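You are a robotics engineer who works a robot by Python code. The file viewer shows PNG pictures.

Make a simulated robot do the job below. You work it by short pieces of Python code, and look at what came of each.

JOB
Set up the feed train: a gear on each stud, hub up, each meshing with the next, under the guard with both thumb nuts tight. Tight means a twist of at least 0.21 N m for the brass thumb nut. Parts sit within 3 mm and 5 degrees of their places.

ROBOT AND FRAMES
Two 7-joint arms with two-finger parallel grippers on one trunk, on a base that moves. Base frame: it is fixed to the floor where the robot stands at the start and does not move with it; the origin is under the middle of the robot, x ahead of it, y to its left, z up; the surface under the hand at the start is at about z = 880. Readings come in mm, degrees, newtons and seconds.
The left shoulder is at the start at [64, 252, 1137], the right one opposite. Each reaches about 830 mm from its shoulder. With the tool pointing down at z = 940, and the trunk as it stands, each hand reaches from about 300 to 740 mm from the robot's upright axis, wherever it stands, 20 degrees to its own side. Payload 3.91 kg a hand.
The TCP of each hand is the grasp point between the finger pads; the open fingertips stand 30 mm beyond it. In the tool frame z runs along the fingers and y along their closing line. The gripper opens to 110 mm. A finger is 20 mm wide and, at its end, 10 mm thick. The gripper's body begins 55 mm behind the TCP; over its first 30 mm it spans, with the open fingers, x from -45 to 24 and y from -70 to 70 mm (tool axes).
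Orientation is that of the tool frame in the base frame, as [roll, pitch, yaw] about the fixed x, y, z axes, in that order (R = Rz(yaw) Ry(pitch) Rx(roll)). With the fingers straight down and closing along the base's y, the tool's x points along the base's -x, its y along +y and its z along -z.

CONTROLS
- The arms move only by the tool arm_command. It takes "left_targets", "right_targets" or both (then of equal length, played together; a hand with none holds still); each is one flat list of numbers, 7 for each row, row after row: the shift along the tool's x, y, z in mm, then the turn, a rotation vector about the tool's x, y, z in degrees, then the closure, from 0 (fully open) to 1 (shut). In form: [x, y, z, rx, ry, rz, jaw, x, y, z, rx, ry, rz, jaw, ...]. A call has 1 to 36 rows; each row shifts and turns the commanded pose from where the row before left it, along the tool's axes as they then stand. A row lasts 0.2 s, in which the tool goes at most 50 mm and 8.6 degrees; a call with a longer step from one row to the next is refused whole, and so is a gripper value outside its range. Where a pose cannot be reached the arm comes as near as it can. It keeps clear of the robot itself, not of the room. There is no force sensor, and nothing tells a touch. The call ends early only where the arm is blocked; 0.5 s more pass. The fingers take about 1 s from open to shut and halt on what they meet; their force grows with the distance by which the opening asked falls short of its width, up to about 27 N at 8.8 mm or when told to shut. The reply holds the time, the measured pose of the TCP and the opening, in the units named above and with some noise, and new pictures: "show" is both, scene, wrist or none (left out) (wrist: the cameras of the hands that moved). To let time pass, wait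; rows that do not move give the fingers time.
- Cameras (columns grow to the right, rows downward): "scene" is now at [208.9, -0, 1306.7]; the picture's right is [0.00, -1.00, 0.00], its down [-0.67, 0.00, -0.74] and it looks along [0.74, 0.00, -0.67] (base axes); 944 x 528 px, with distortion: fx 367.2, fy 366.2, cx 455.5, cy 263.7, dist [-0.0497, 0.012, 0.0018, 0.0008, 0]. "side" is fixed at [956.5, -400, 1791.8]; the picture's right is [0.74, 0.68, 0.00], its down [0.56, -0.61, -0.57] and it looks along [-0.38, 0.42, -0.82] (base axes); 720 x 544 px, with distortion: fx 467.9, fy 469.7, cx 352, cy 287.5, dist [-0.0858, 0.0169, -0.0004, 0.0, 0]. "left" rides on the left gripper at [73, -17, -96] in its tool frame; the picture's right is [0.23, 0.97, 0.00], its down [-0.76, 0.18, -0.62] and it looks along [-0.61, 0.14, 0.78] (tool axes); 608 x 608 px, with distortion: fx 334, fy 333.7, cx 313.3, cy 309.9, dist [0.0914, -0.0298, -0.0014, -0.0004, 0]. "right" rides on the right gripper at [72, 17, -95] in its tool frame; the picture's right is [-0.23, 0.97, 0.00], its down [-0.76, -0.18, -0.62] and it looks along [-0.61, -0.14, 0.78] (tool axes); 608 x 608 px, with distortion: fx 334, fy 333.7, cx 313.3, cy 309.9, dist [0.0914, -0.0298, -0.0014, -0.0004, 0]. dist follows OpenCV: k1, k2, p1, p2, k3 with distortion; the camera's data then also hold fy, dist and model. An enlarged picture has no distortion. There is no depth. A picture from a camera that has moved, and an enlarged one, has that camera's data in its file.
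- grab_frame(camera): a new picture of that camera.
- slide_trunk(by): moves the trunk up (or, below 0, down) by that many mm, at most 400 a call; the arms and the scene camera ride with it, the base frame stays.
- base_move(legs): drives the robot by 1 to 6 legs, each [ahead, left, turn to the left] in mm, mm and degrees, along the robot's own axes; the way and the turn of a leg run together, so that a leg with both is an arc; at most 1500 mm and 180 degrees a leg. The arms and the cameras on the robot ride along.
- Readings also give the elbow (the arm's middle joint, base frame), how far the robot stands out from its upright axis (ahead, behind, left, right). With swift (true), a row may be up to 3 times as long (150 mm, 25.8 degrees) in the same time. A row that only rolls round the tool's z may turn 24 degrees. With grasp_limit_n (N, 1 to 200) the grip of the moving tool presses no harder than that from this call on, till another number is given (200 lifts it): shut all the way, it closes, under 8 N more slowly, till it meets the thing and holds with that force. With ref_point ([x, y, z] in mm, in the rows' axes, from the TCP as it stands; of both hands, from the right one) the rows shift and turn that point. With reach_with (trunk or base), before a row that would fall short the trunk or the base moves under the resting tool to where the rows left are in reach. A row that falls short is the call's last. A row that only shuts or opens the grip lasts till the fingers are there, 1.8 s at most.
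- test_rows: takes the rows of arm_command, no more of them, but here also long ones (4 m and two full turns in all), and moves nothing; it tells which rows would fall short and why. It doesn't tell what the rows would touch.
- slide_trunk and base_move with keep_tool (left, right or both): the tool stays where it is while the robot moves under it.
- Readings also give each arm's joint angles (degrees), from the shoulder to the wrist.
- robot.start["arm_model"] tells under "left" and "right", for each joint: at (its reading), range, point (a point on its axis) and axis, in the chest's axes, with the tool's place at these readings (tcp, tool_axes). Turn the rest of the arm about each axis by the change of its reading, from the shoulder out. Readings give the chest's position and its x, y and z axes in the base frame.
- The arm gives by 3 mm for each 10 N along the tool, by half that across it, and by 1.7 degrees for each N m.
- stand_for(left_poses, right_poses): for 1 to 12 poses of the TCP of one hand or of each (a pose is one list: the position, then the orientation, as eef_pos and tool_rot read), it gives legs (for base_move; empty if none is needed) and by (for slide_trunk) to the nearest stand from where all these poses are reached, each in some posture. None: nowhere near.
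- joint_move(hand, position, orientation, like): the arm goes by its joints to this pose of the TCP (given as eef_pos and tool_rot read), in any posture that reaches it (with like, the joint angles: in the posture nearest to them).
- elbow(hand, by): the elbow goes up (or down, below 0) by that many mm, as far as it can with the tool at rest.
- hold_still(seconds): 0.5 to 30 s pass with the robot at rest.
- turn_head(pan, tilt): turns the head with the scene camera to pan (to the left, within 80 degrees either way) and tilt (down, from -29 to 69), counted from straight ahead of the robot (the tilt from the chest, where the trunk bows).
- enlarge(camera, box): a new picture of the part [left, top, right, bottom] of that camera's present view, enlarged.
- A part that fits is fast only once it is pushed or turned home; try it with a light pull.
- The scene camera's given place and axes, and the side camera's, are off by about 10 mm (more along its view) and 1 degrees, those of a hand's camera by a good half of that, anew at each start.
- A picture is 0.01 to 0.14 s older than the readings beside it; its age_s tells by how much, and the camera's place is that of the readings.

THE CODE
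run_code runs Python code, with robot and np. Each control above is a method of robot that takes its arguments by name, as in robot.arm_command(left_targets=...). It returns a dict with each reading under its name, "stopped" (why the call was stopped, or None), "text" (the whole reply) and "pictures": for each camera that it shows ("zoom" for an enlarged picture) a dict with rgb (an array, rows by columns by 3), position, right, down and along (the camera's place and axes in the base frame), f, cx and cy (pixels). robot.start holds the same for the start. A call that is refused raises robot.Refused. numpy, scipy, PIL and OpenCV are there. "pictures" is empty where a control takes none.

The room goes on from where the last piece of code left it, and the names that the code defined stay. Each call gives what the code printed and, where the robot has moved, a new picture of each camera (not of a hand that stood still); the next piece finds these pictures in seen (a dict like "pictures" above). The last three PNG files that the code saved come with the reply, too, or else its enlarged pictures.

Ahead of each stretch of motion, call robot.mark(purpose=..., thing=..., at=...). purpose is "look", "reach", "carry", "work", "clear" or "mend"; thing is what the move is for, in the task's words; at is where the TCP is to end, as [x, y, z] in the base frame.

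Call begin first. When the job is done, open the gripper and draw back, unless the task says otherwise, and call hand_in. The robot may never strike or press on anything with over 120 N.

Request:
begin()

```text
The code runs in /workdir/runs/start0.
time: 0.0
left_eef_pos: [428.0, 307.9, 1241.8]
left_tool_rot: [180.0, 0.0, -179.9]
left_width: 109.7
left_joint angles: [6.1, 135.8, 45.7, 96.2, 134.2, -98.4, 36.2]
left_elbow: [171.9, 467.7, 1367.2]
right_eef_pos: [359.1, -67.4, 1219.4]
right_tool_rot: [179.9, 0.0, 179.9]
right_width: 110.1
right_joint angles: [137.8, 20.0, -63.8, 103.9, 120.0, -115.2, 95.5]
right_elbow: [358.9, -339.8, 1263.9]
trunk travel left (down, up): [-400.0, 114.0]
robot x, y, heading: [-1.0, -0.6, -0.1]
stands out: [480.0, 291.0, 550.0, 409.0]
chest position: [45.3, 0.5, 1146.4]
chest axes: [[0.8926, 0.0, -0.4508], [0.0, 1.0, 0.0], [0.4508, 0.0, 0.8926]]
head pan, tilt: [0.0, 42.1]
at 0 s; pictures: scene, right, left, side
```

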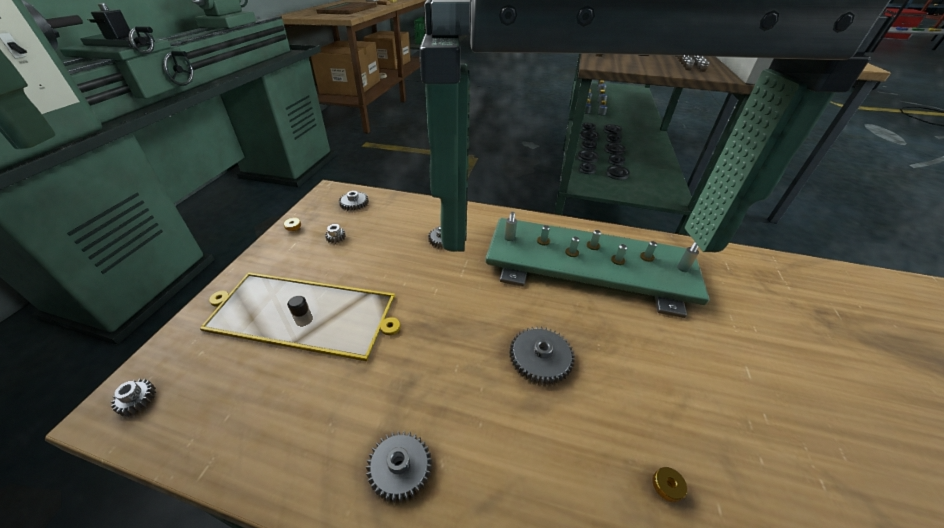

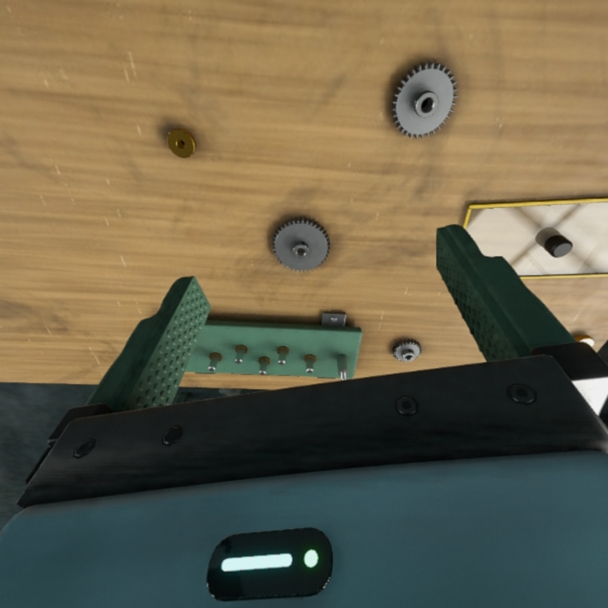

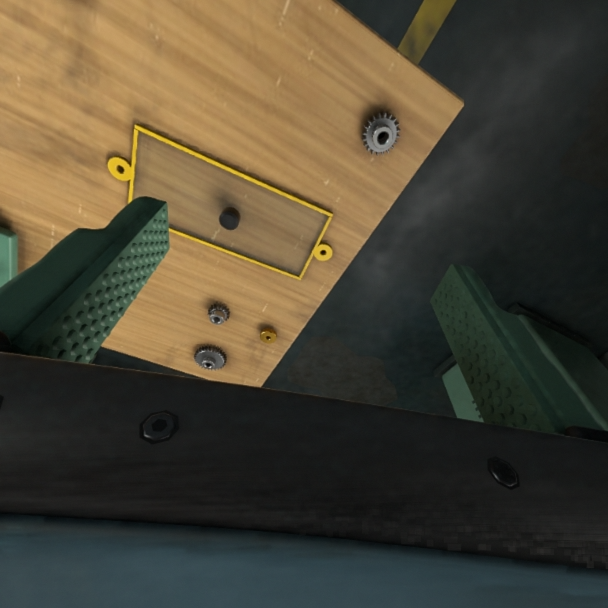

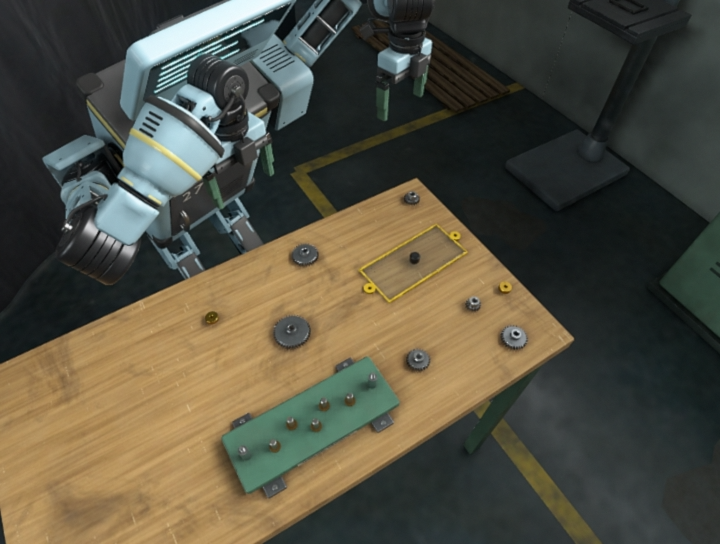

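```python
import numpy as np, cv2, pickle
from PIL import Image
print(robot.start.keys())
for k,v in robot.start.items():
    if k not in('pictures','text'): print(k,v)
for k,v in robot.start['pictures'].items():
    print(k,{a:b for a,b in v.items() if a!='rgb'})
r=robot.enlarge(camera='scene',box=[470,190,730,330])
print(r['text']); z=r['pictures']['zoom']; print({a:b for a,b in z.items() if a!='rgb'}, z['rgb'].shape)
r=robot.enlarge(camera='side',box=[210,340,410,510])
z=r['pictures']['zoom']; print({a:b for a,b in z.items() if a!='rgb'}, z['rgb'].shape)
```

```text
dict_keys(['stopped', 'text', 'time', 'left_eef_pos', 'left_tool_rot', 'left_width', 'left_joint angles', 'left_elbow', 'right_eef_pos', 'right_tool_rot', 'right_width', 'right_joint angles', 'right_elbow', 'trunk travel left (down, up)', 'robot x, y, heading', 'stands out', 'chest position', 'chest axes', 'head pan, tilt', 'pictures', 'arm_model'])
stopped None
time 0.0
left_eef_pos [428.0, 307.9, 1241.8]
left_tool_rot [180.0, 0.0, -179.9]
left_width 109.7
left_joint angles [6.1, 135.8, 45.7, 96.2, 134.2, -98.4, 36.2]
left_elbow [171.9, 467.7, 1367.2]
right_eef_pos [359.1, -67.4, 1219.4]
right_tool_rot [179.9, 0.0, 179.9]
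right_width 110.1
right_joint angles [137.8, 20.0, -63.8, 103.9, 120.0, -115.2, 95.5]
right_elbow [358.9, -339.8, 1263.9]
trunk travel left (down, up) [-400.0, 114.0]
robot x, y, heading [-1.0, -0.6, -0.1]
stands out [480.0, 291.0, 550.0, 409.0]
chest position [45.3, 0.5, 1146.4]
chest axes [[0.8926, 0.0, -0.4508], [0.0, 1.0, 0.0], [0.4508, 0.0, 0.8926]]
head pan, tilt [0.0, 42.1]
arm_model {'left': {'at': [6.07, 135.81, 45.66, 96.16, 134.24, -98.36, 36.24], 'range': [[-66.0, 170.0], [-23.0, 147.0], [-147.0, 147.0], [2.0, 144.0], [-164.0, 164.0], [-115.0, 115.0], [-172.0, 172.0]], 'point': [[20.0, 182.0, 0.0], [20.0, 252.0, 0.0], [12.4, 321.6, 71.2], [14.1, 468.6, 254.4], [77.5, 430.3, 325.6], [212.6, 308.1, 428.0], [237.4, 308.1, 378.9]], 'axis': [[0.0, -1.0, 0.0], [0.9944, 0.0, 0.1057], [0.0758, -0.697, -0.7131], [0.7626, 0.5012, -0.4089], [-0.6468, 0.5846, -0.4898], [-0.5275, -0.8068, -0.2664], [-0.4509, 0.0001, 0.8926]], 'slides': [False, False, False, False, False, False, False], 'tcp': [298.2, 308.1, 258.4], 'tool_axes': [[-0.8926, -0.0004, -0.4509], [-0.0003, 1.0, -0.0003], [0.4509, -0.0001, -0.8926]]}, 'right': {'at': [137.83, 20.04, -63.81, 103.9, 120.01, -115.16, 95.54], 'range': [[-66.0, 170.0], [-23.0, 147.0], [-147.0, 147.0], [2.0, 144.0], [-164.0, 164.0], [-115.0, 115.0], [-172.0, 172.0]], 'point': [[20.0, -182.0, 0.0], [20.0, -252.0, 0.0], [83.0, -286.2, 69.5], [226.3, -340.7, 247.5], [217.4, -256.1, 305.1], [161.2, -68.0, 376.4], [186.0, -67.9, 327.3]], 'axis': [[0.0, -1.0, 0.0], [0.7412, 0.0, -0.6713], [0.6307, -0.3427, 0.6963], [-0.7666, -0.4146, 0.4903], [-0.2687, 0.9006, 0.3416], [0.8884, 0.0947, 0.4491], [0.4511, 0.0009, -0.8925]], 'slides': [False, False, False, False, False, False, False], 'tcp': [246.9, -67.8, 206.9], 'tool_axes': [[-0.8925, 0.0017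, -0.4511], [0.0012, 1.0, 0.0016], [0.4511, 0.0009, -0.8925]]}}
scene {'position': array([ 208.9,   -0. , 1306.7]), 'right': array([ 0., -1.,  0.]), 'down': array([-0.6701,  0.    , -0.7423]), 'along': array([ 0.7423,  0.    , -0.6701]), 'f': 367.2, 'cx': 455.5, 'cy': 263.7, 'fy': 366.2, 'dist': array([-0.0497,  0.012 ,  0.0018,  0.0008,  0.    ]), 'model': 'radial', 'age_s': 0.042}
right {'position': array([ 286.3,  -50.7, 1314.4]), 'right': array([0.2277, 0.9737, 0.0015]), 'down': array([ 0.7618, -0.1792,  0.6226]), 'along': array([ 0.6065, -0.1406, -0.7826]), 'f': 334.0, 'cx': 313.3, 'cy': 309.9, 'fy': 333.7, 'dist': array([ 0.0914, -0.0298, -0.0014, -0.0004,  0.    ]), 'model': 'radial', 'age_s': 0.029}
left {'position': array([ 356.8,  291.5, 1337.9]), 'right': array([-0.2284,  0.9736, -0.0014]), 'down': array([0.7619, 0.1797, 0.6223]), 'along': array([ 0.6061,  0.141 , -0.7828]), 'f': 334.0, 'cx': 313.3, 'cy': 309.9, 'fy': 333.7, 'dist': array([ 0.0914, -0.0298, -0.0014, -0.0004,  0.    ]), 'model': 'radial', 'age_s': 0.021}
side {'position': array([ 956.5, -400. , 1791.8]), 'right': array([0.7368, 0.6761, 0.    ]), 'down': array([ 0.5565, -0.6065, -0.5678]), 'along': array([-0.3839,  0.4184, -0.8231]), 'f': 467.9, 'cx': 352.0, 'cy': 287.5, 'fy': 469.7, 'dist': array([-0.0858,  0.0169, -0.0004,  0.    ,  0.    ]), 'model': 'radial', 'age_s': 0.026}
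3.53 times; it has an f, cx and cy of its own
{'position': array([ 208.9,   -0. , 1306.7]), 'right': array([ 0., -1.,  0.]), 'down': array([-0.6701,  0.    , -0.7423]), 'along': array([ 0.7423,  0.    , -0.6701]), 'f': 1297.3, 'cx': -51.3, 'cy': 276.7, 'age_s': 0.042} (523, 944, 3)
{'position': array([ 956.5, -400. , 1791.8]), 'right': array([0.7368, 0.6761, 0.    ]), 'down': array([ 0.5565, -0.6065, -0.5678]), 'along': array([-0.3839,  0.4184, -0.8231]), 'f': 1456.7, 'cx': 494.9, 'cy': -163.2, 'age_s': 0.026} (546, 720, 3)
at 0 s; pictures: 002_zoom.png, 003_zoom.png
```

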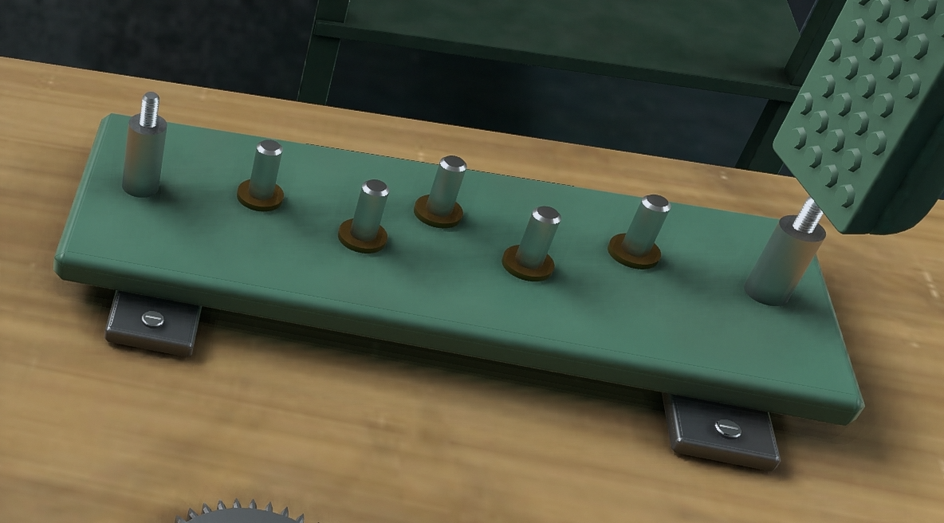

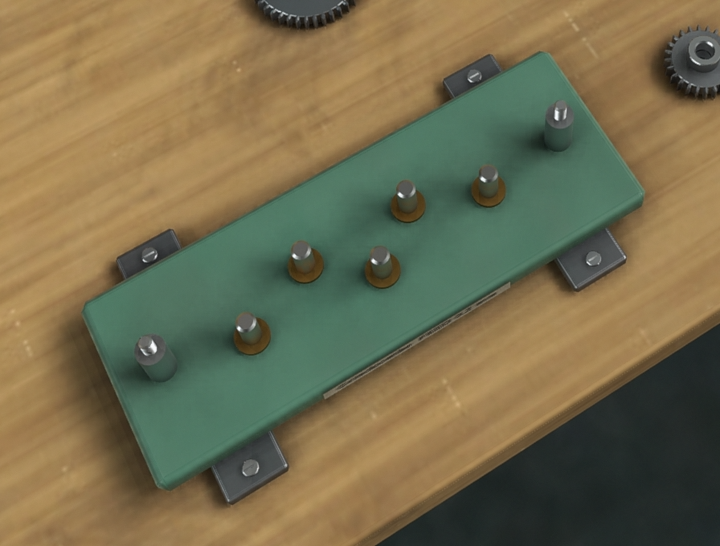

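```python
Z={}
def zoom(name,cam,box):
    r=robot.enlarge(camera=cam,box=box); Z[name]=r['pictures']['zoom']; return Z[name]
def mosaic(ims,fn,cols=3,w=None):
    h=max(i.shape[0] for i in ims); w=max(i.shape[1] for i in ims)
    rows=(len(ims)+cols-1)//cols
    M=np.zeros((rows*h,cols*w,3),np.uint8)
    for k,i in enumerate(ims):
        M[(k//cols)*h:(k//cols)*h+i.shape[0],(k%cols)*w:(k%cols)*w+i.shape[1]]=i
    Image.fromarray(M).save(fn)
z=zoom('label','side',[285,405,375,473])
Image.fromarray(z['rgb']).save('a.png')
z=zoom('s_gears','side',[390,260,550,380])
Image.fromarray(z['rgb']).save('b.png')
z=zoom('c_gears','scene',[270,175,460,265])
Image.fromarray(z['rgb']).save('c.png')
```

```text
at 0 s; pictures: a.png, b.png, c.png
```

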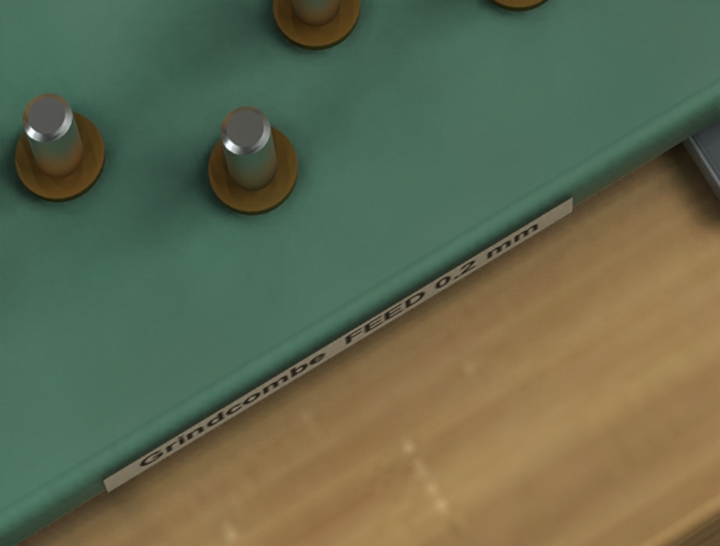

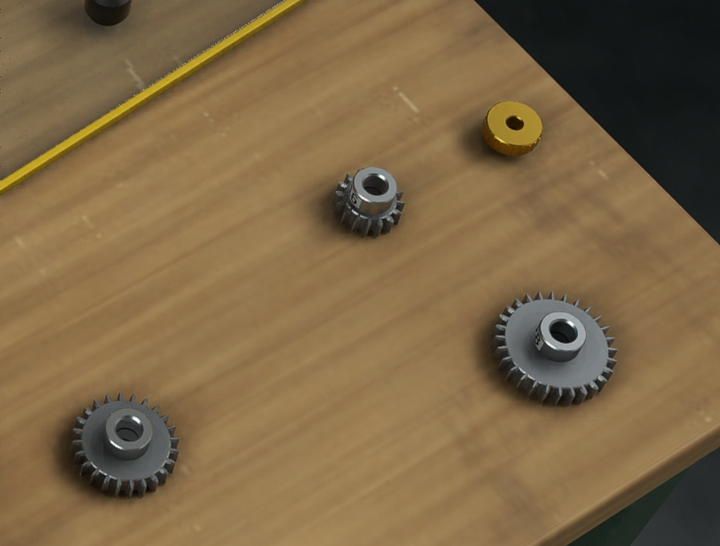

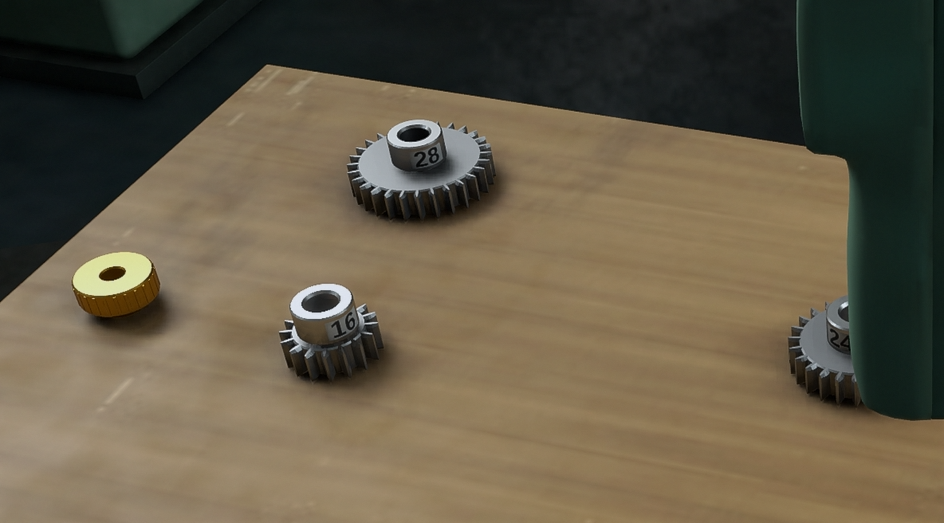

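```python
ims=[]
for n,b in [('g_a',[90,360,180,430]),('g_b',[350,425,450,510]),('g_c',[495,315,595,395]),('n_r',[630,455,715,515])]:
    z=zoom(n,'scene',b); ims.append(z['rgb']); print(n,z['rgb'].shape)
mosaic(ims,'a.png',2)
z=zoom('guard','scene',[190,255,420,380])
Image.fromarray(z['rgb']).save('b.png')
z=zoom('guard_s','side',[345,205,485,311])
Image.fromarray(z['rgb']).save('c.png')
```

```text
g_a (523, 944, 3)
g_b (523, 944, 3)
g_c (523, 944, 3)
n_r (523, 944, 3)
at 0 s; pictures: a.png, b.png, c.png
```

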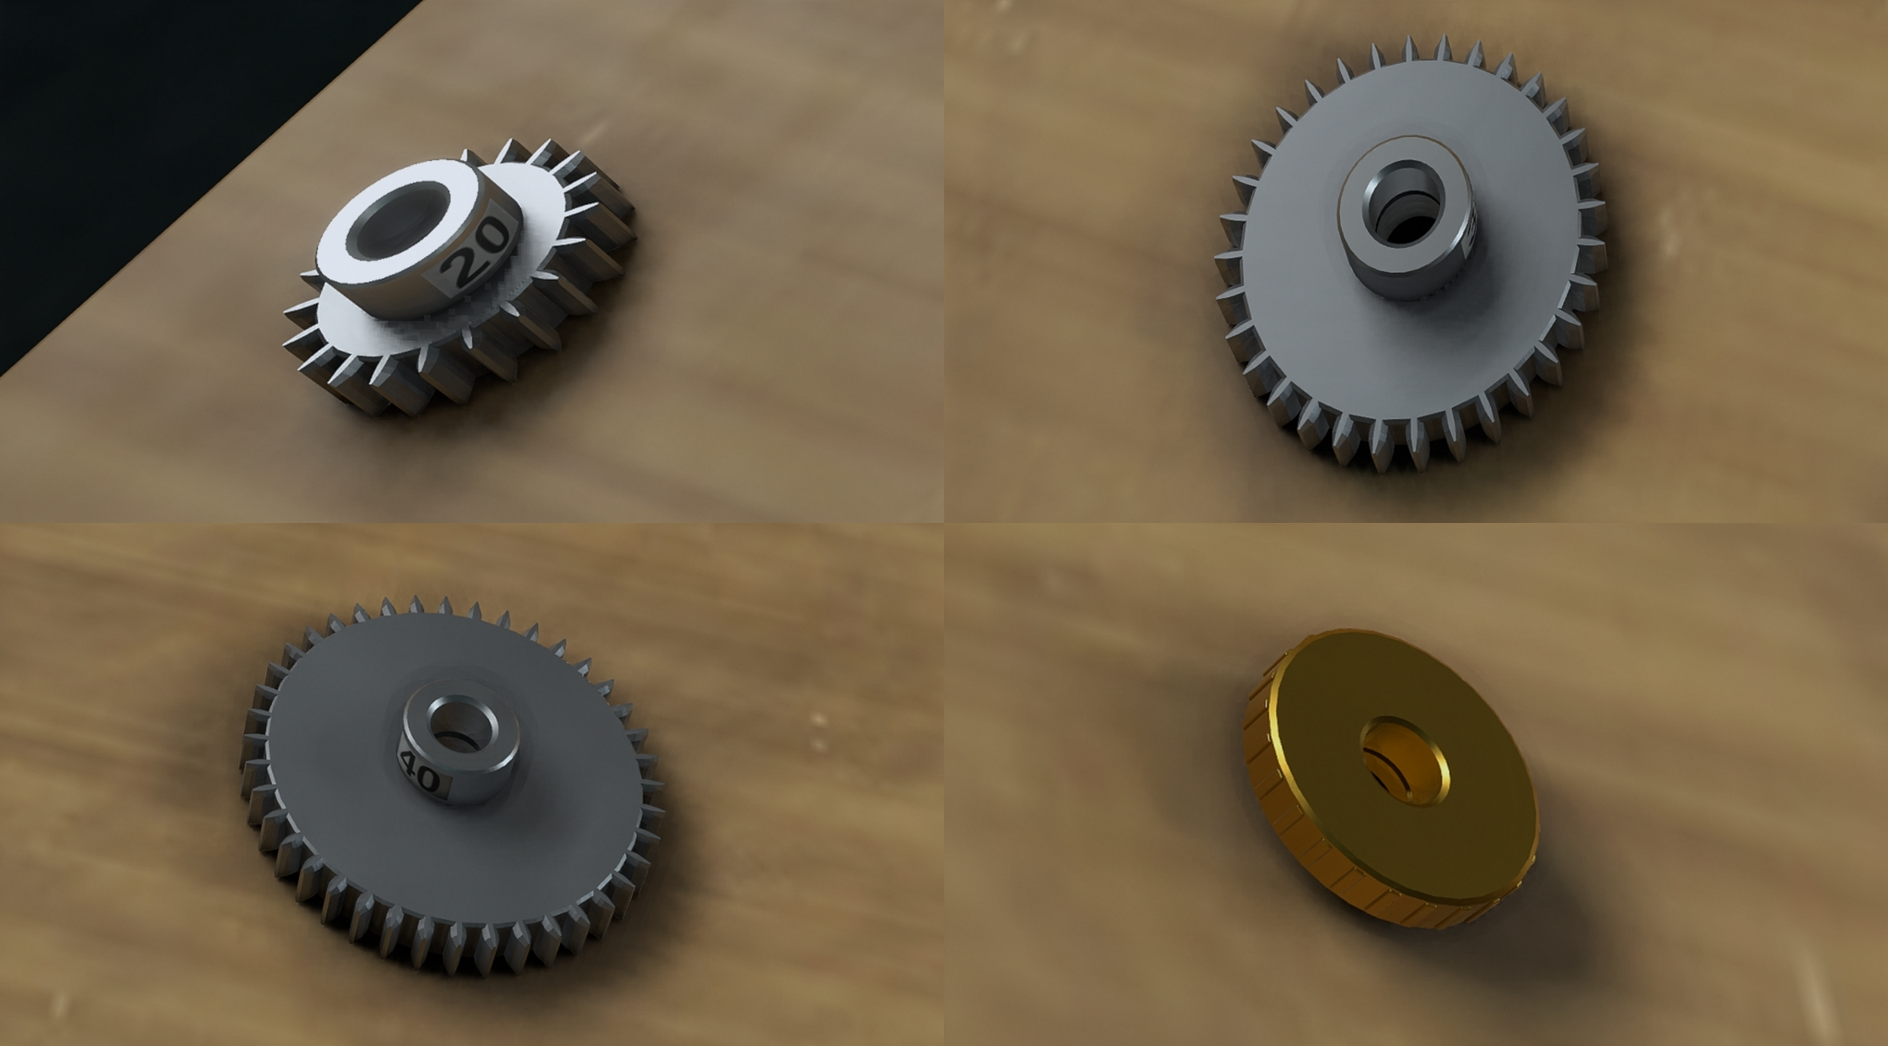

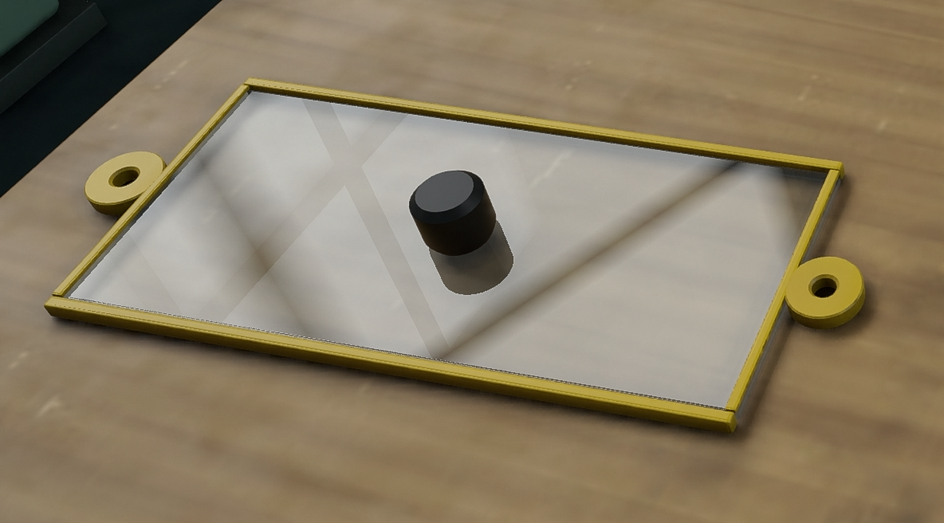

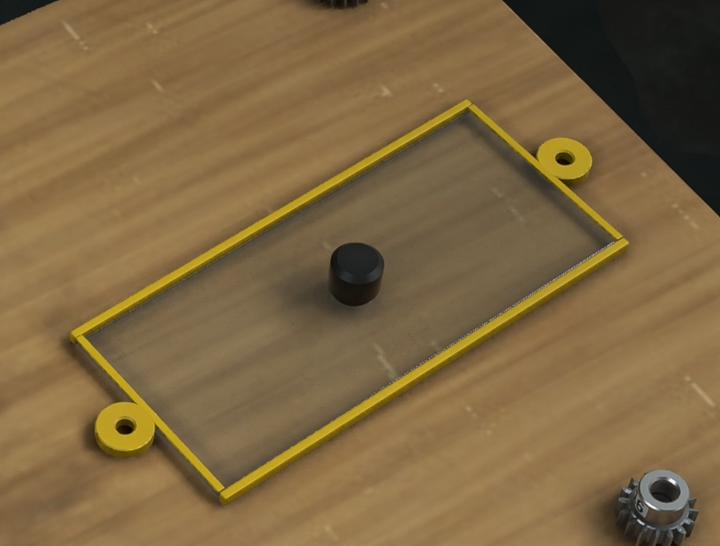

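```python
from scipy.spatial.transform import Rotation as Rot
from scipy.optimize import least_squares, minimize
from scipy import ndimage
np.set_printoptions(precision=2,suppress=True,linewidth=160)
def camR(c): 
    R=np.array([c['right'],c['down'],c['along']],float)
    u,s,vt=np.linalg.svd(R); return u@vt
def Kof(c): return np.array([[c['f'],0,c['cx']],[0,c.get('fy',c['f']),c['cy']],[0,0,1.]])
def norm_pt(c,uv):
    uv=np.array(uv,float).reshape(-1,1,2)
    d=np.array(c['dist'],float) if 'dist' in c else np.zeros(5)
    return cv2.undistortPointsIter(uv,Kof(c),d,None,None,(cv2.TERM_CRITERIA_COUNT,50,0)).reshape(-1,2)
def ray(c,uv):
    n=norm_pt(c,uv)[0]; d=camR(c).T@np.array([n[0],n[1],1.]); return np.array(c['position'],float),d/np.linalg.norm(d)
def onz(c,uv,z):
    o,d=ray(c,uv); return o+d*(z-o[2])/d[2]
def proj(c,P):
    P=np.array(P,float).reshape(-1,3); X=(P-c['position'])@camR(c).T
    d=np.array(c['dist'],float) if 'dist' in c else np.zeros(5)
    return cv2.projectPoints(X,np.zeros(3),np.zeros(3),Kof(c),d)[0].reshape(-1,2)
def tri(rays):
    A=np.zeros((3,3));b=np.zeros(3)
    for o,d in rays:
        M=np.eye(3)-np.outer(d,d);A+=M;b+=M@o
    p=np.linalg.solve(A,b)
    return p,[np.linalg.norm(np.cross(p-o,d)) for o,d in rays]
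S0=robot.start['pictures']
rough={'scene':dict(G20=(127,391),G3x=(398,458),G40=(544,347),G16=(334,230),G28=(353,194),NL=(292,222),NR=(671,482),EL=(218,298),ER=(391,324),K=(297,301),S1=(545,227),S2=(575,238),S3=(597,231),S4=(622,246),S5=(653,243),PL=(513,213),PR=(696,244)),
'side':dict(G20=(411,196),G3x=(305,252),G40=(292,328),G16=(474,301),G28=(514,334),G24=(419,357),NL=(505,286),NR=(211,317),EL=(455,236),ER=(370,288),K=(414,256),S1=(350,395),S2=(323,400),S3=(315,421),S4=(290,419),S5=(273,441),PL=(372,376),PR=(242,449)),
'right':dict(G3x=(427,104),G40=(301,251),NR=(181,143),K=(562,248),G24=(407,354),S1=(309,370),S2=(281,362),S3=(263,372),S4=(238,360),S5=(212,369)),
'left':dict(G20=(383,137),EL=(323,252),ER=(120,168),K=(229,222),G16=(217,318),NL=(268,336),G28=(208,363))}
P0={}
for n in rough['side']:
    rs=[ray(S0[c],rough[c][n]) for c in rough if n in rough[c]]
    p,e=tri(rs); P0[n]=p; print(n,p,np.array(e))
for a,b in [('S1','S2'),('S2','S3'),('S3','S4'),('S4','S5'),('PL','PR'),('EL','ER')]:
    print(a,b,np.linalg.norm((P0[a]-P0[b])[:2]))
```

```text
G20 [434.76 403.65 881.33] [13.72  9.9   9.75]
G3x [369.02  62.97 873.52] [5.03 3.1  6.45]
G40 [ 507.54 -117.3   887.52] [5.35 7.13 2.73]
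G16 [764.15 221.48 890.22] [8.45 4.81 8.81]
G28 [881.49 209.48 894.06] [9.17 4.2  7.54]
G24 [760.76  19.54 885.59] [4.96 4.96]
NL [794.36 313.16 884.48] [9.87 4.83 8.9 ]
NR [ 343.02 -221.38  880.09] [10.64  8.62  3.48]
EL [607.   373.73 869.79] [12.68  7.15  9.99]
ER [552.36  90.04 876.26] [ 5.58  9.93 12.57]
K [581.01 228.72 894.76] [11.1   5.4   4.58  8.97]
S1 [ 719.88 -154.39  927.74] [2.66 4.79 6.01]
S2 [ 688.23 -197.14  928.51] [3.25 4.72 4.94]
S3 [ 705.98 -236.97  928.85] [5.36 4.75 5.14]
S4 [ 667.56 -267.15  928.16] [5.09 5.87 4.89]
S5 [ 674.85 -318.13  930.04] [7.07 6.6  3.84]
PL [733.23 -98.86 950.63] [0.36 0.36]
PR [ 651.33 -368.9   952.04] [7.58 7.58]
S1 S2 53.18648595596578
S2 S3 43.609777460800636
S3 S4 48.859905863896586
S4 S5 51.50026691005891
PL PR 282.1900694717469
EL ER 288.89820467374983
at 0 s; pictures: none, as the robot has not moved
```

```python
SZ={'scene':(944,528),'side':(720,544),'left':(608,608),'right':(608,608)}
def zoom_at(cam,uv,mag=6.0):
    W,H=SZ[cam]; w=W/mag; h=H/mag
    l=min(max(uv[0]-w/2,0),W-w); t=min(max(uv[1]-h/2,0),H-h)
    r=robot.enlarge(camera=cam,box=[int(l),int(t),int(l+w),int(t+h)])
    return r['pictures']['zoom']
ZS={}
for cam in rough:
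    for n,uv in rough[cam].items():
        ZS[cam,n]=zoom_at(cam,uv)
def crop(z,uv,half=100,scale=1):
    im=z['rgb']; u,v=int(round(uv[0])),int(round(uv[1]))
    p=cv2.copyMakeBorder(im,half,half,half,half,cv2.BORDER_CONSTANT)
    c=p[v:v+2*half,u:u+2*half].copy()
    if scale!=1: c=cv2.resize(c,None,fx=scale,fy=scale,interpolation=cv2.INTER_CUBIC)
    return c
INIT={}
for cam in rough:
    for n,uv in rough[cam].items():
        o,d=ray(S0[cam],uv); INIT[cam,n]=proj(ZS[cam,n],o+d*500)[0]
def tile(keys,fn,cols=6,half=70,scale=2,fits=None):
    ims=[]
    for k in keys:
        c=crop(ZS[k],INIT[k],half,scale)
        cv2.putText(c,k[0][:2]+':'+k[1],(2,14),0,0.5,(255,255,0),1)
        if fits and k in fits:
            for pts in fits[k]:
                q=(pts-np.round(INIT[k])+half+0.5)*scale-0.5
                for a in q: cv2.circle(c,(int(round(a[0])),int(round(a[1]))),0,(255,0,0),-1)
        ims.append(c)
    mosaic(ims,fn,cols)
tile([k for k in ZS if k[0]=='scene'],'a.png')
tile([k for k in ZS if k[0]=='side'],'b.png')
tile([k for k in ZS if k[0] in('left','right')],'c.png')
```

```text
at 0 s; pictures: a.png, b.png, c.png
```

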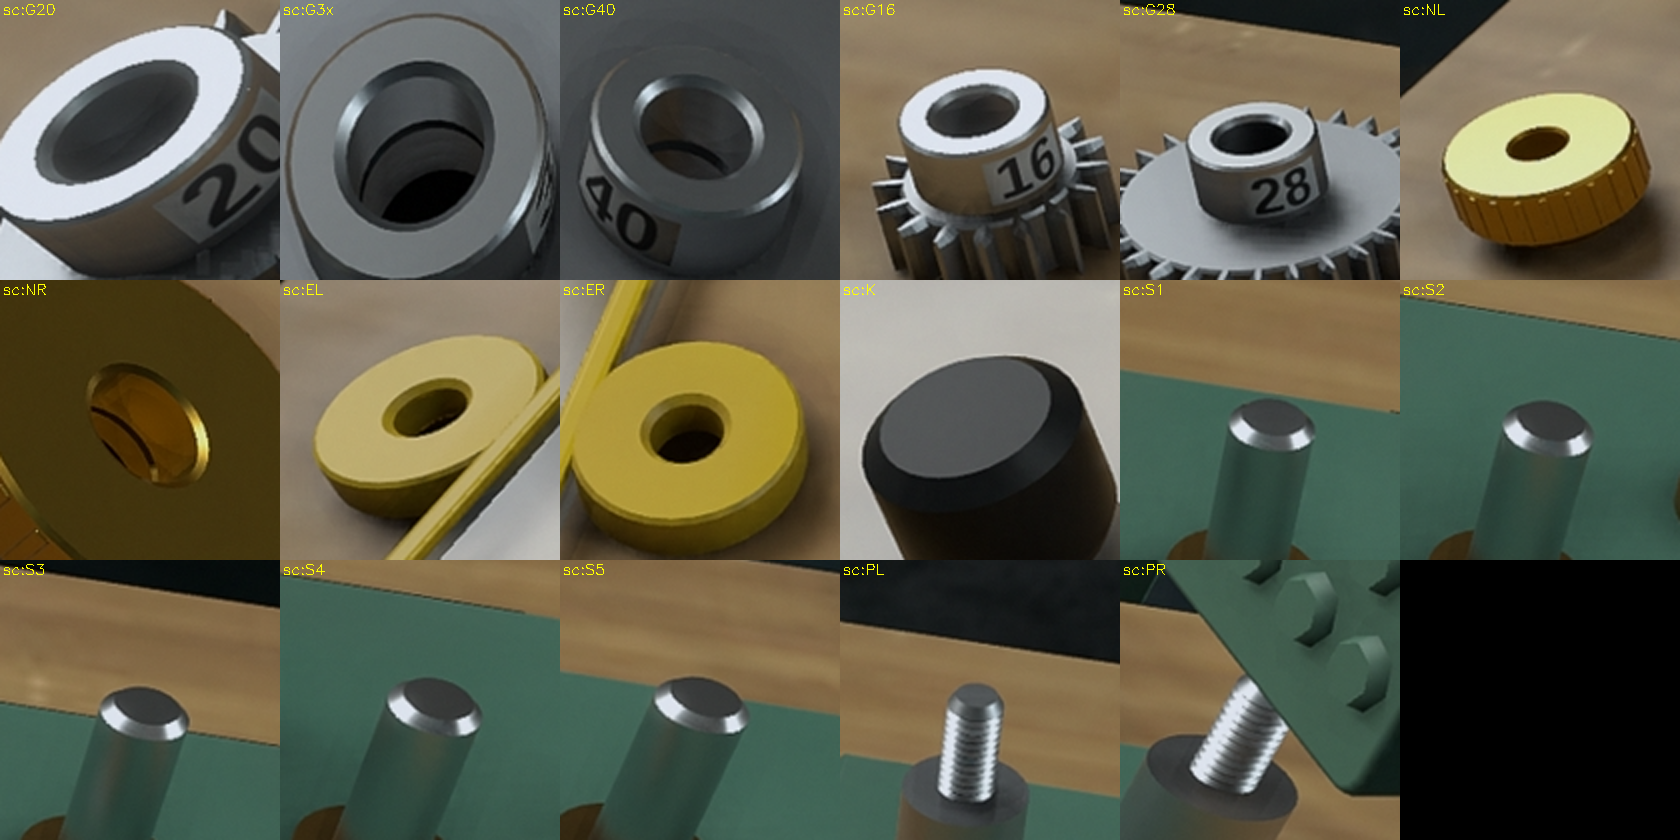

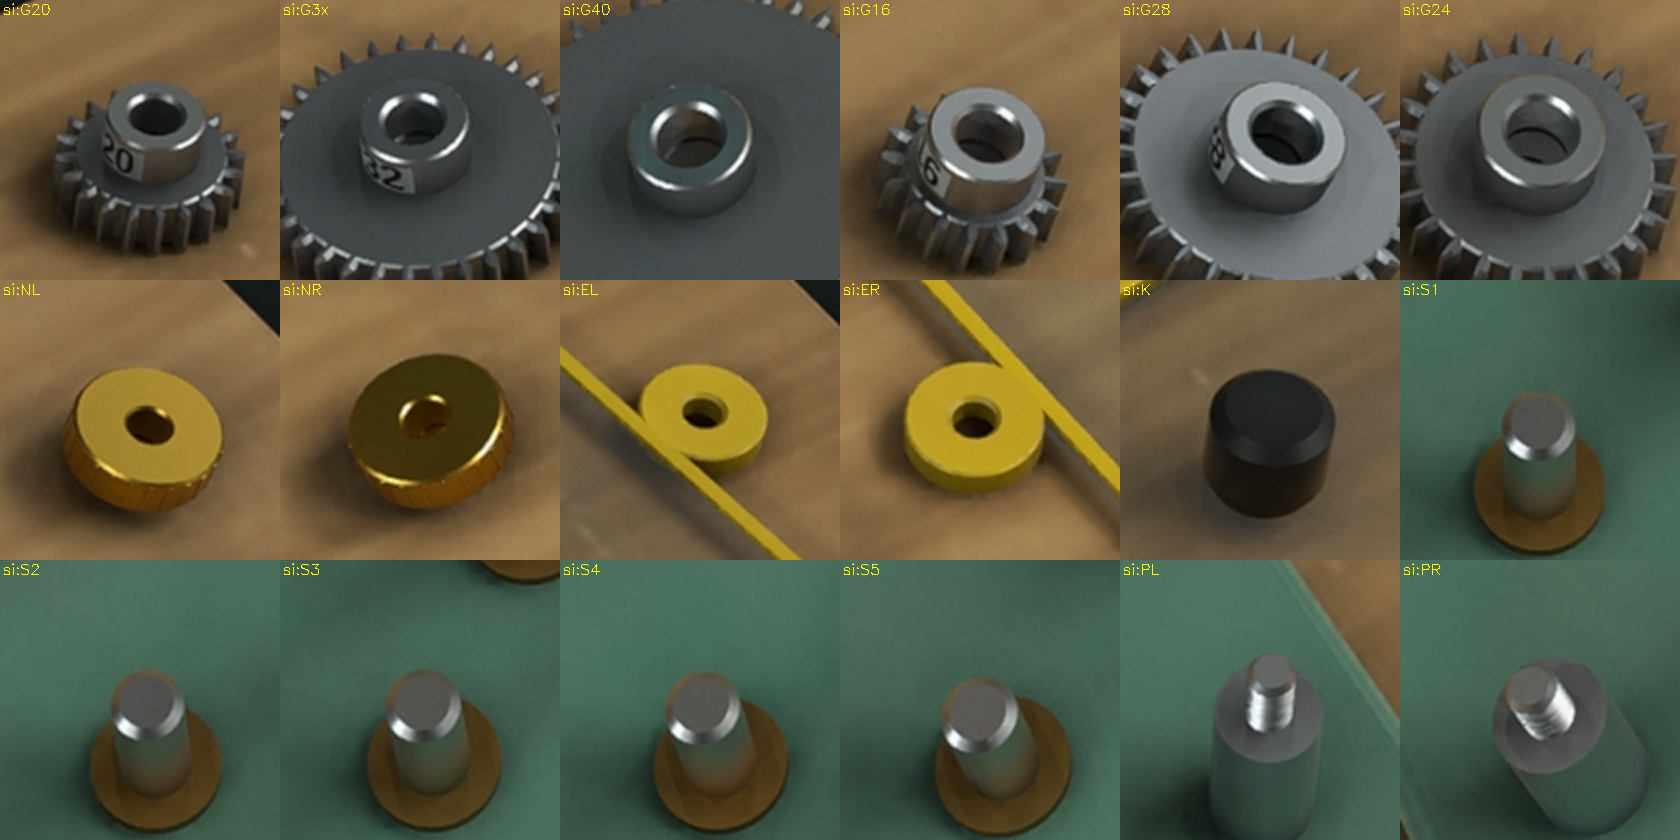

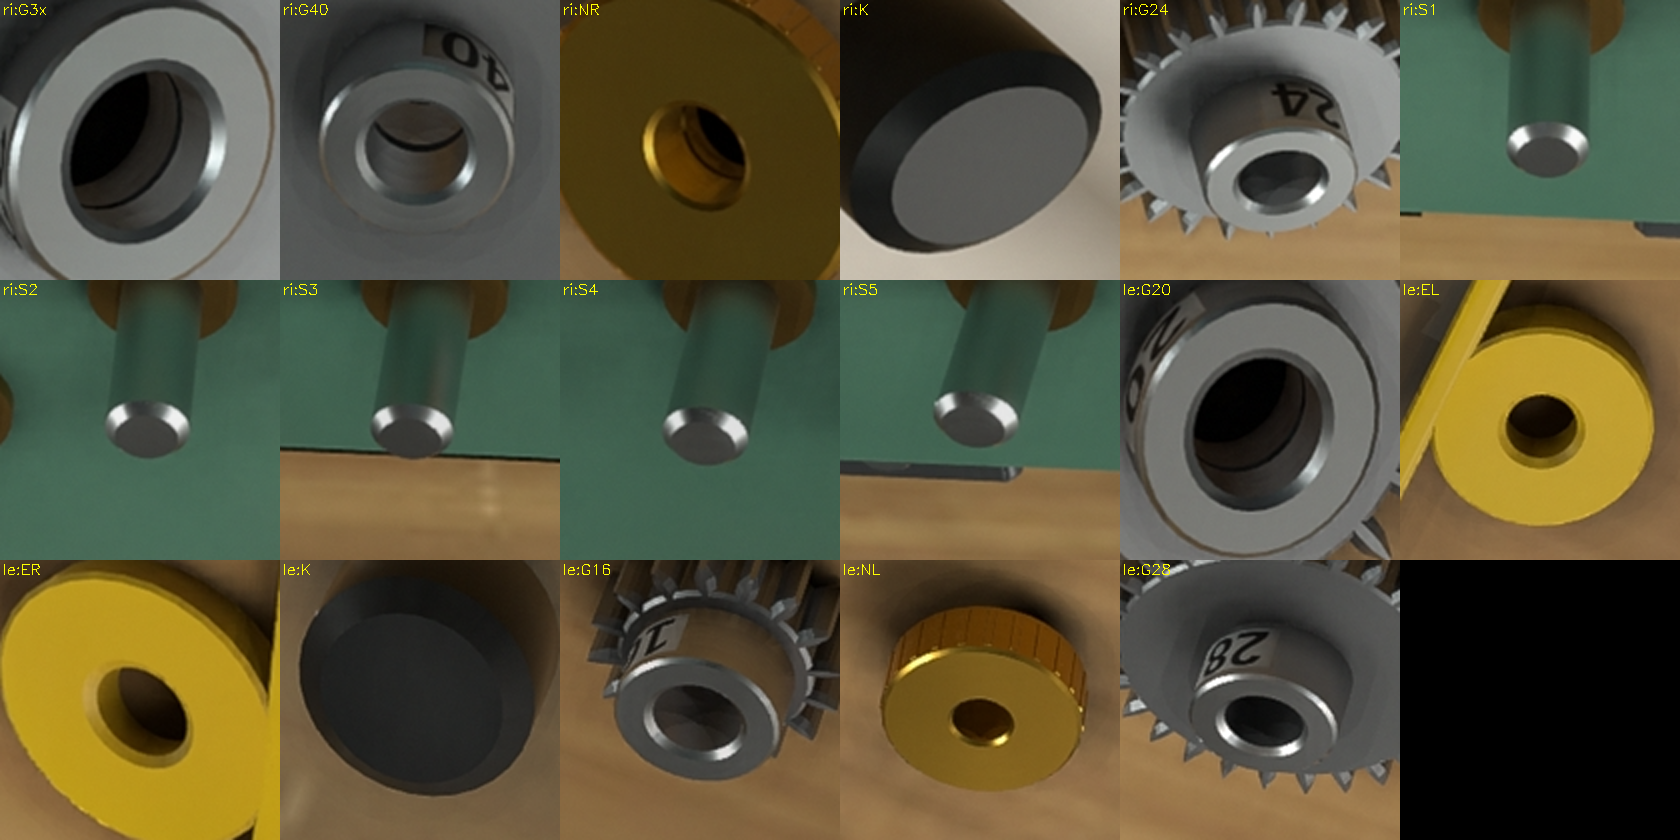

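```python
man={'scene':[(118,122),(414.5,146.5),(698.5,127.5),(973,111),(1251.5,135),(1537.5,143.5),(148,425),(427,408),(686,428.5),(965.5,417),(1272,416.5),(1549,419.5),(145,705),(436,696.5),(702,696.5),(976,695),None],
'side':[(156,114),(413,117),(689,132),(988,133),(1286,130),(1542,127),(150,425),(425,415),(705,411),(975,415),(1273,407),(1538,421),(147,700),(424,700),(702,701),(978,708),(1272,673),(1529,684)],
'hand':[(144,151),(416,152),(697,155),(990,165),(1282,179),(1547,159),(147,438),(412,438),(705,445),(975,428),(1259,434),(1542,431),(138,717),(411,698),(695,721),(981,721),(1265,727)]}
UV={}
for g,keys in [('scene',[k for k in ZS if k[0]=='scene']),('side',[k for k in ZS if k[0]=='side']),('hand',[k for k in ZS if k[0] in('left','right')])]:
    for i,k in enumerate(keys):
        m=man[g][i]
        if m is None: continue
        q=np.array(m)-np.array([i%6,i//6])*280
        UV[k]=(q+0.5)/2-0.5-70+np.round(INIT[k])
def circ(C,r,n=90,a0=0,a1=2*np.pi):
    a=np.linspace(a0,a1,n,endpoint=False); return np.array(C)+r*np.c_[np.cos(a),np.sin(a),0*a]
def pproj(c,P):
    X=(np.array(P,float).reshape(-1,3)-c['position'])@camR(c).T
    return X[:,:2]/X[:,2:]*c['f']+[c['cx'],c['cy']]
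def edge_fit(z,C,r,fixr=False,sig=1.0,span=0.5):
    im=ndimage.gaussian_filter(np.sqrt(z['rgb'].astype(float)),(sig,sig,0))
    def samp(p): return np.stack([ndimage.map_coordinates(im[...,k],[p[:,1],p[:,0]],order=1,mode='nearest') for k in range(3)],1)
    def score(x):
        c=np.array([C[0]+x[0],C[1]+x[1],C[2]]); rr=r+(0 if fixr else x[2])
        p=pproj(z,circ(c,rr,120)); t=np.roll(p,-1,0)-np.roll(p,1,0); n=np.c_[t[:,1],-t[:,0]]; n/=np.linalg.norm(n,axis=1)[:,None]
        g=np.linalg.norm(samp(p+n*0.8)-samp(p-n*0.8),axis=1)
        return -np.mean(np.sqrt(g+0.02))
    best=None
    for dr in ([0] if fixr else [-span/2,0,span/2]):
        x0=np.array([0,0,dr]); s=minimize(score,x0,method='Nelder-Mead',options=dict(initial_simplex=x0+np.vstack([np.zeros(3),np.eye(3)*span*0.4]),xatol=0.005,fatol=1e-5))
        if best is None or s.fun<best.fun: best=s
    x=best.x
    return np.array([C[0]+x[0],C[1]+x[1],C[2]]), r+(0 if fixr else x[2]), -best.fun
RAD=dict(G=7.1,N=5,E=5.7,K=9,S=4.3,P=2.6)
ZZ=dict(G=895,N=885,E=880,K=900,S=930,P=951)
fits={};UV2={}
for k,uv in UV.items():
    z=ZS[k]; C=onz(z,uv,ZZ[k[1][0]])
    C2,r2,s=edge_fit(z,C,RAD[k[1][0]])
    UV2[k]=pproj(z,C2)[0]; fits[k]=[pproj(z,circ(C2,r2,40))]
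    print(k,(UV2[k]-uv),round(r2,2),round(s,2))
tile([k for k in ZS if k[0]=='scene'],'a.png',fits=fits)
tile([k for k in ZS if k[0]=='side'],'b.png',fits=fits)
tile([k for k in ZS if k[0] in('left','right')],'c.png',fits=fits)
```

```text
('scene', 'G20') [-0.52 -0.49] 7.34 2.34
('scene', 'G3x') [-0.37 -0.9 ] 7.41 1.72
('scene', 'G40') [-0.34 -1.06] 7.31 1.32
('scene', 'G16') [-0.21 -0.28] 7.28 2.41
('scene', 'G28') [-0.46 -0.56] 7.22 2.49
('scene', 'NL') [-0.19 -0.08] 4.98 2.81
('scene', 'NR') [-0.48 -0.27] 5.2 1.38
('scene', 'EL') [-0.23 -0.47] 5.53 2.2
('scene', 'ER') [-0.87 -0.68] 5.46 1.78
('scene', 'K') [-0.3  -0.57] 10.41 1.88
('scene', 'S1') [ 0.61 -0.07] 4.63 1.37
('scene', 'S2') [0.76 0.32] 4.65 1.51
('scene', 'S3') [1.04 0.11] 4.64 1.77
('scene', 'S4') [1.11 0.85] 4.62 1.52
('scene', 'S5') [ 1.66 -0.04] 4.64 1.68
('scene', 'PL') [ 0.27 -0.23] 3.07 1.17
('side', 'G20') [-0.13 -0.31] 6.88 1.65
('side', 'G3x') [-0.33  0.51] 7.01 1.57
('side', 'G40') [-0.4   0.98] 7.07 1.56
('side', 'G16') [0.55 0.27] 6.75 1.79
('side', 'G28') [0.06 0.95] 6.91 2.13
('side', 'G24') [0.69 1.5 ] 6.73 1.47
('side', 'NL') [-0.33  0.64] 4.53 2.29
('side', 'NR') [-0.51  0.37] 4.95 1.44
('side', 'EL') [-1.3   1.02] 4.29 2.24
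('side', 'ER') [-0.47  2.52] 4.33 2.19
('side', 'K') [ 0.17 -0.11] 10.02 1.12
('side', 'S1') [-0.13  1.02] 4.34 1.05
('side', 'S2') [-0.34  0.93] 4.33 1.08
('side', 'S3') [-1.02  1.27] 4.38 1.04
('side', 'S4') [-0.41  1.99] 4.34 1.09
('side', 'S5') [-0.19  2.06] 4.37 1.08
('side', 'PL') [-0.49 -1.04] 2.93 0.9
('side', 'PR') [-0.09  0.69] 2.92 0.82
('right', 'G3x') [-0.64  0.61] 7.1 1.74
('right', 'G40') [-0.07  0.28] 7.03 1.24
('right', 'NR') [-1.46  0.98] 4.76 1.56
('right', 'K') [-0.6   0.72] 10.08 1.7
('right', 'G24') [-0.55  1.8 ] 6.96 1.81
('right', 'S1') [-0.13 -0.87] 4.33 1.43
('right', 'S2') [-0.61 -0.5 ] 4.34 1.37
('right', 'S3') [-1.22  0.58] 4.34 1.4
('right', 'S4') [-1.22 -0.64] 4.33 1.27
('right', 'S5') [-1.23 -0.6 ] 4.3 1.38
('left', 'G20') [0.24 0.95] 6.88 1.66
('left', 'EL') [0.2  0.77] 5.23 1.69
('left', 'ER') [-0.91 -0.27] 5.33 1.4
('left', 'K') [0.21 0.59] 10.2 0.78
('left', 'G16') [0.01 1.15] 7.2 1.4
('left', 'NL') [ 0.21 -0.85] 4.43 2.04
('left', 'G28') [-1.66 -0.2 ] 7.15 1.73
at 0 s; pictures: a.png, b.png, c.png
```

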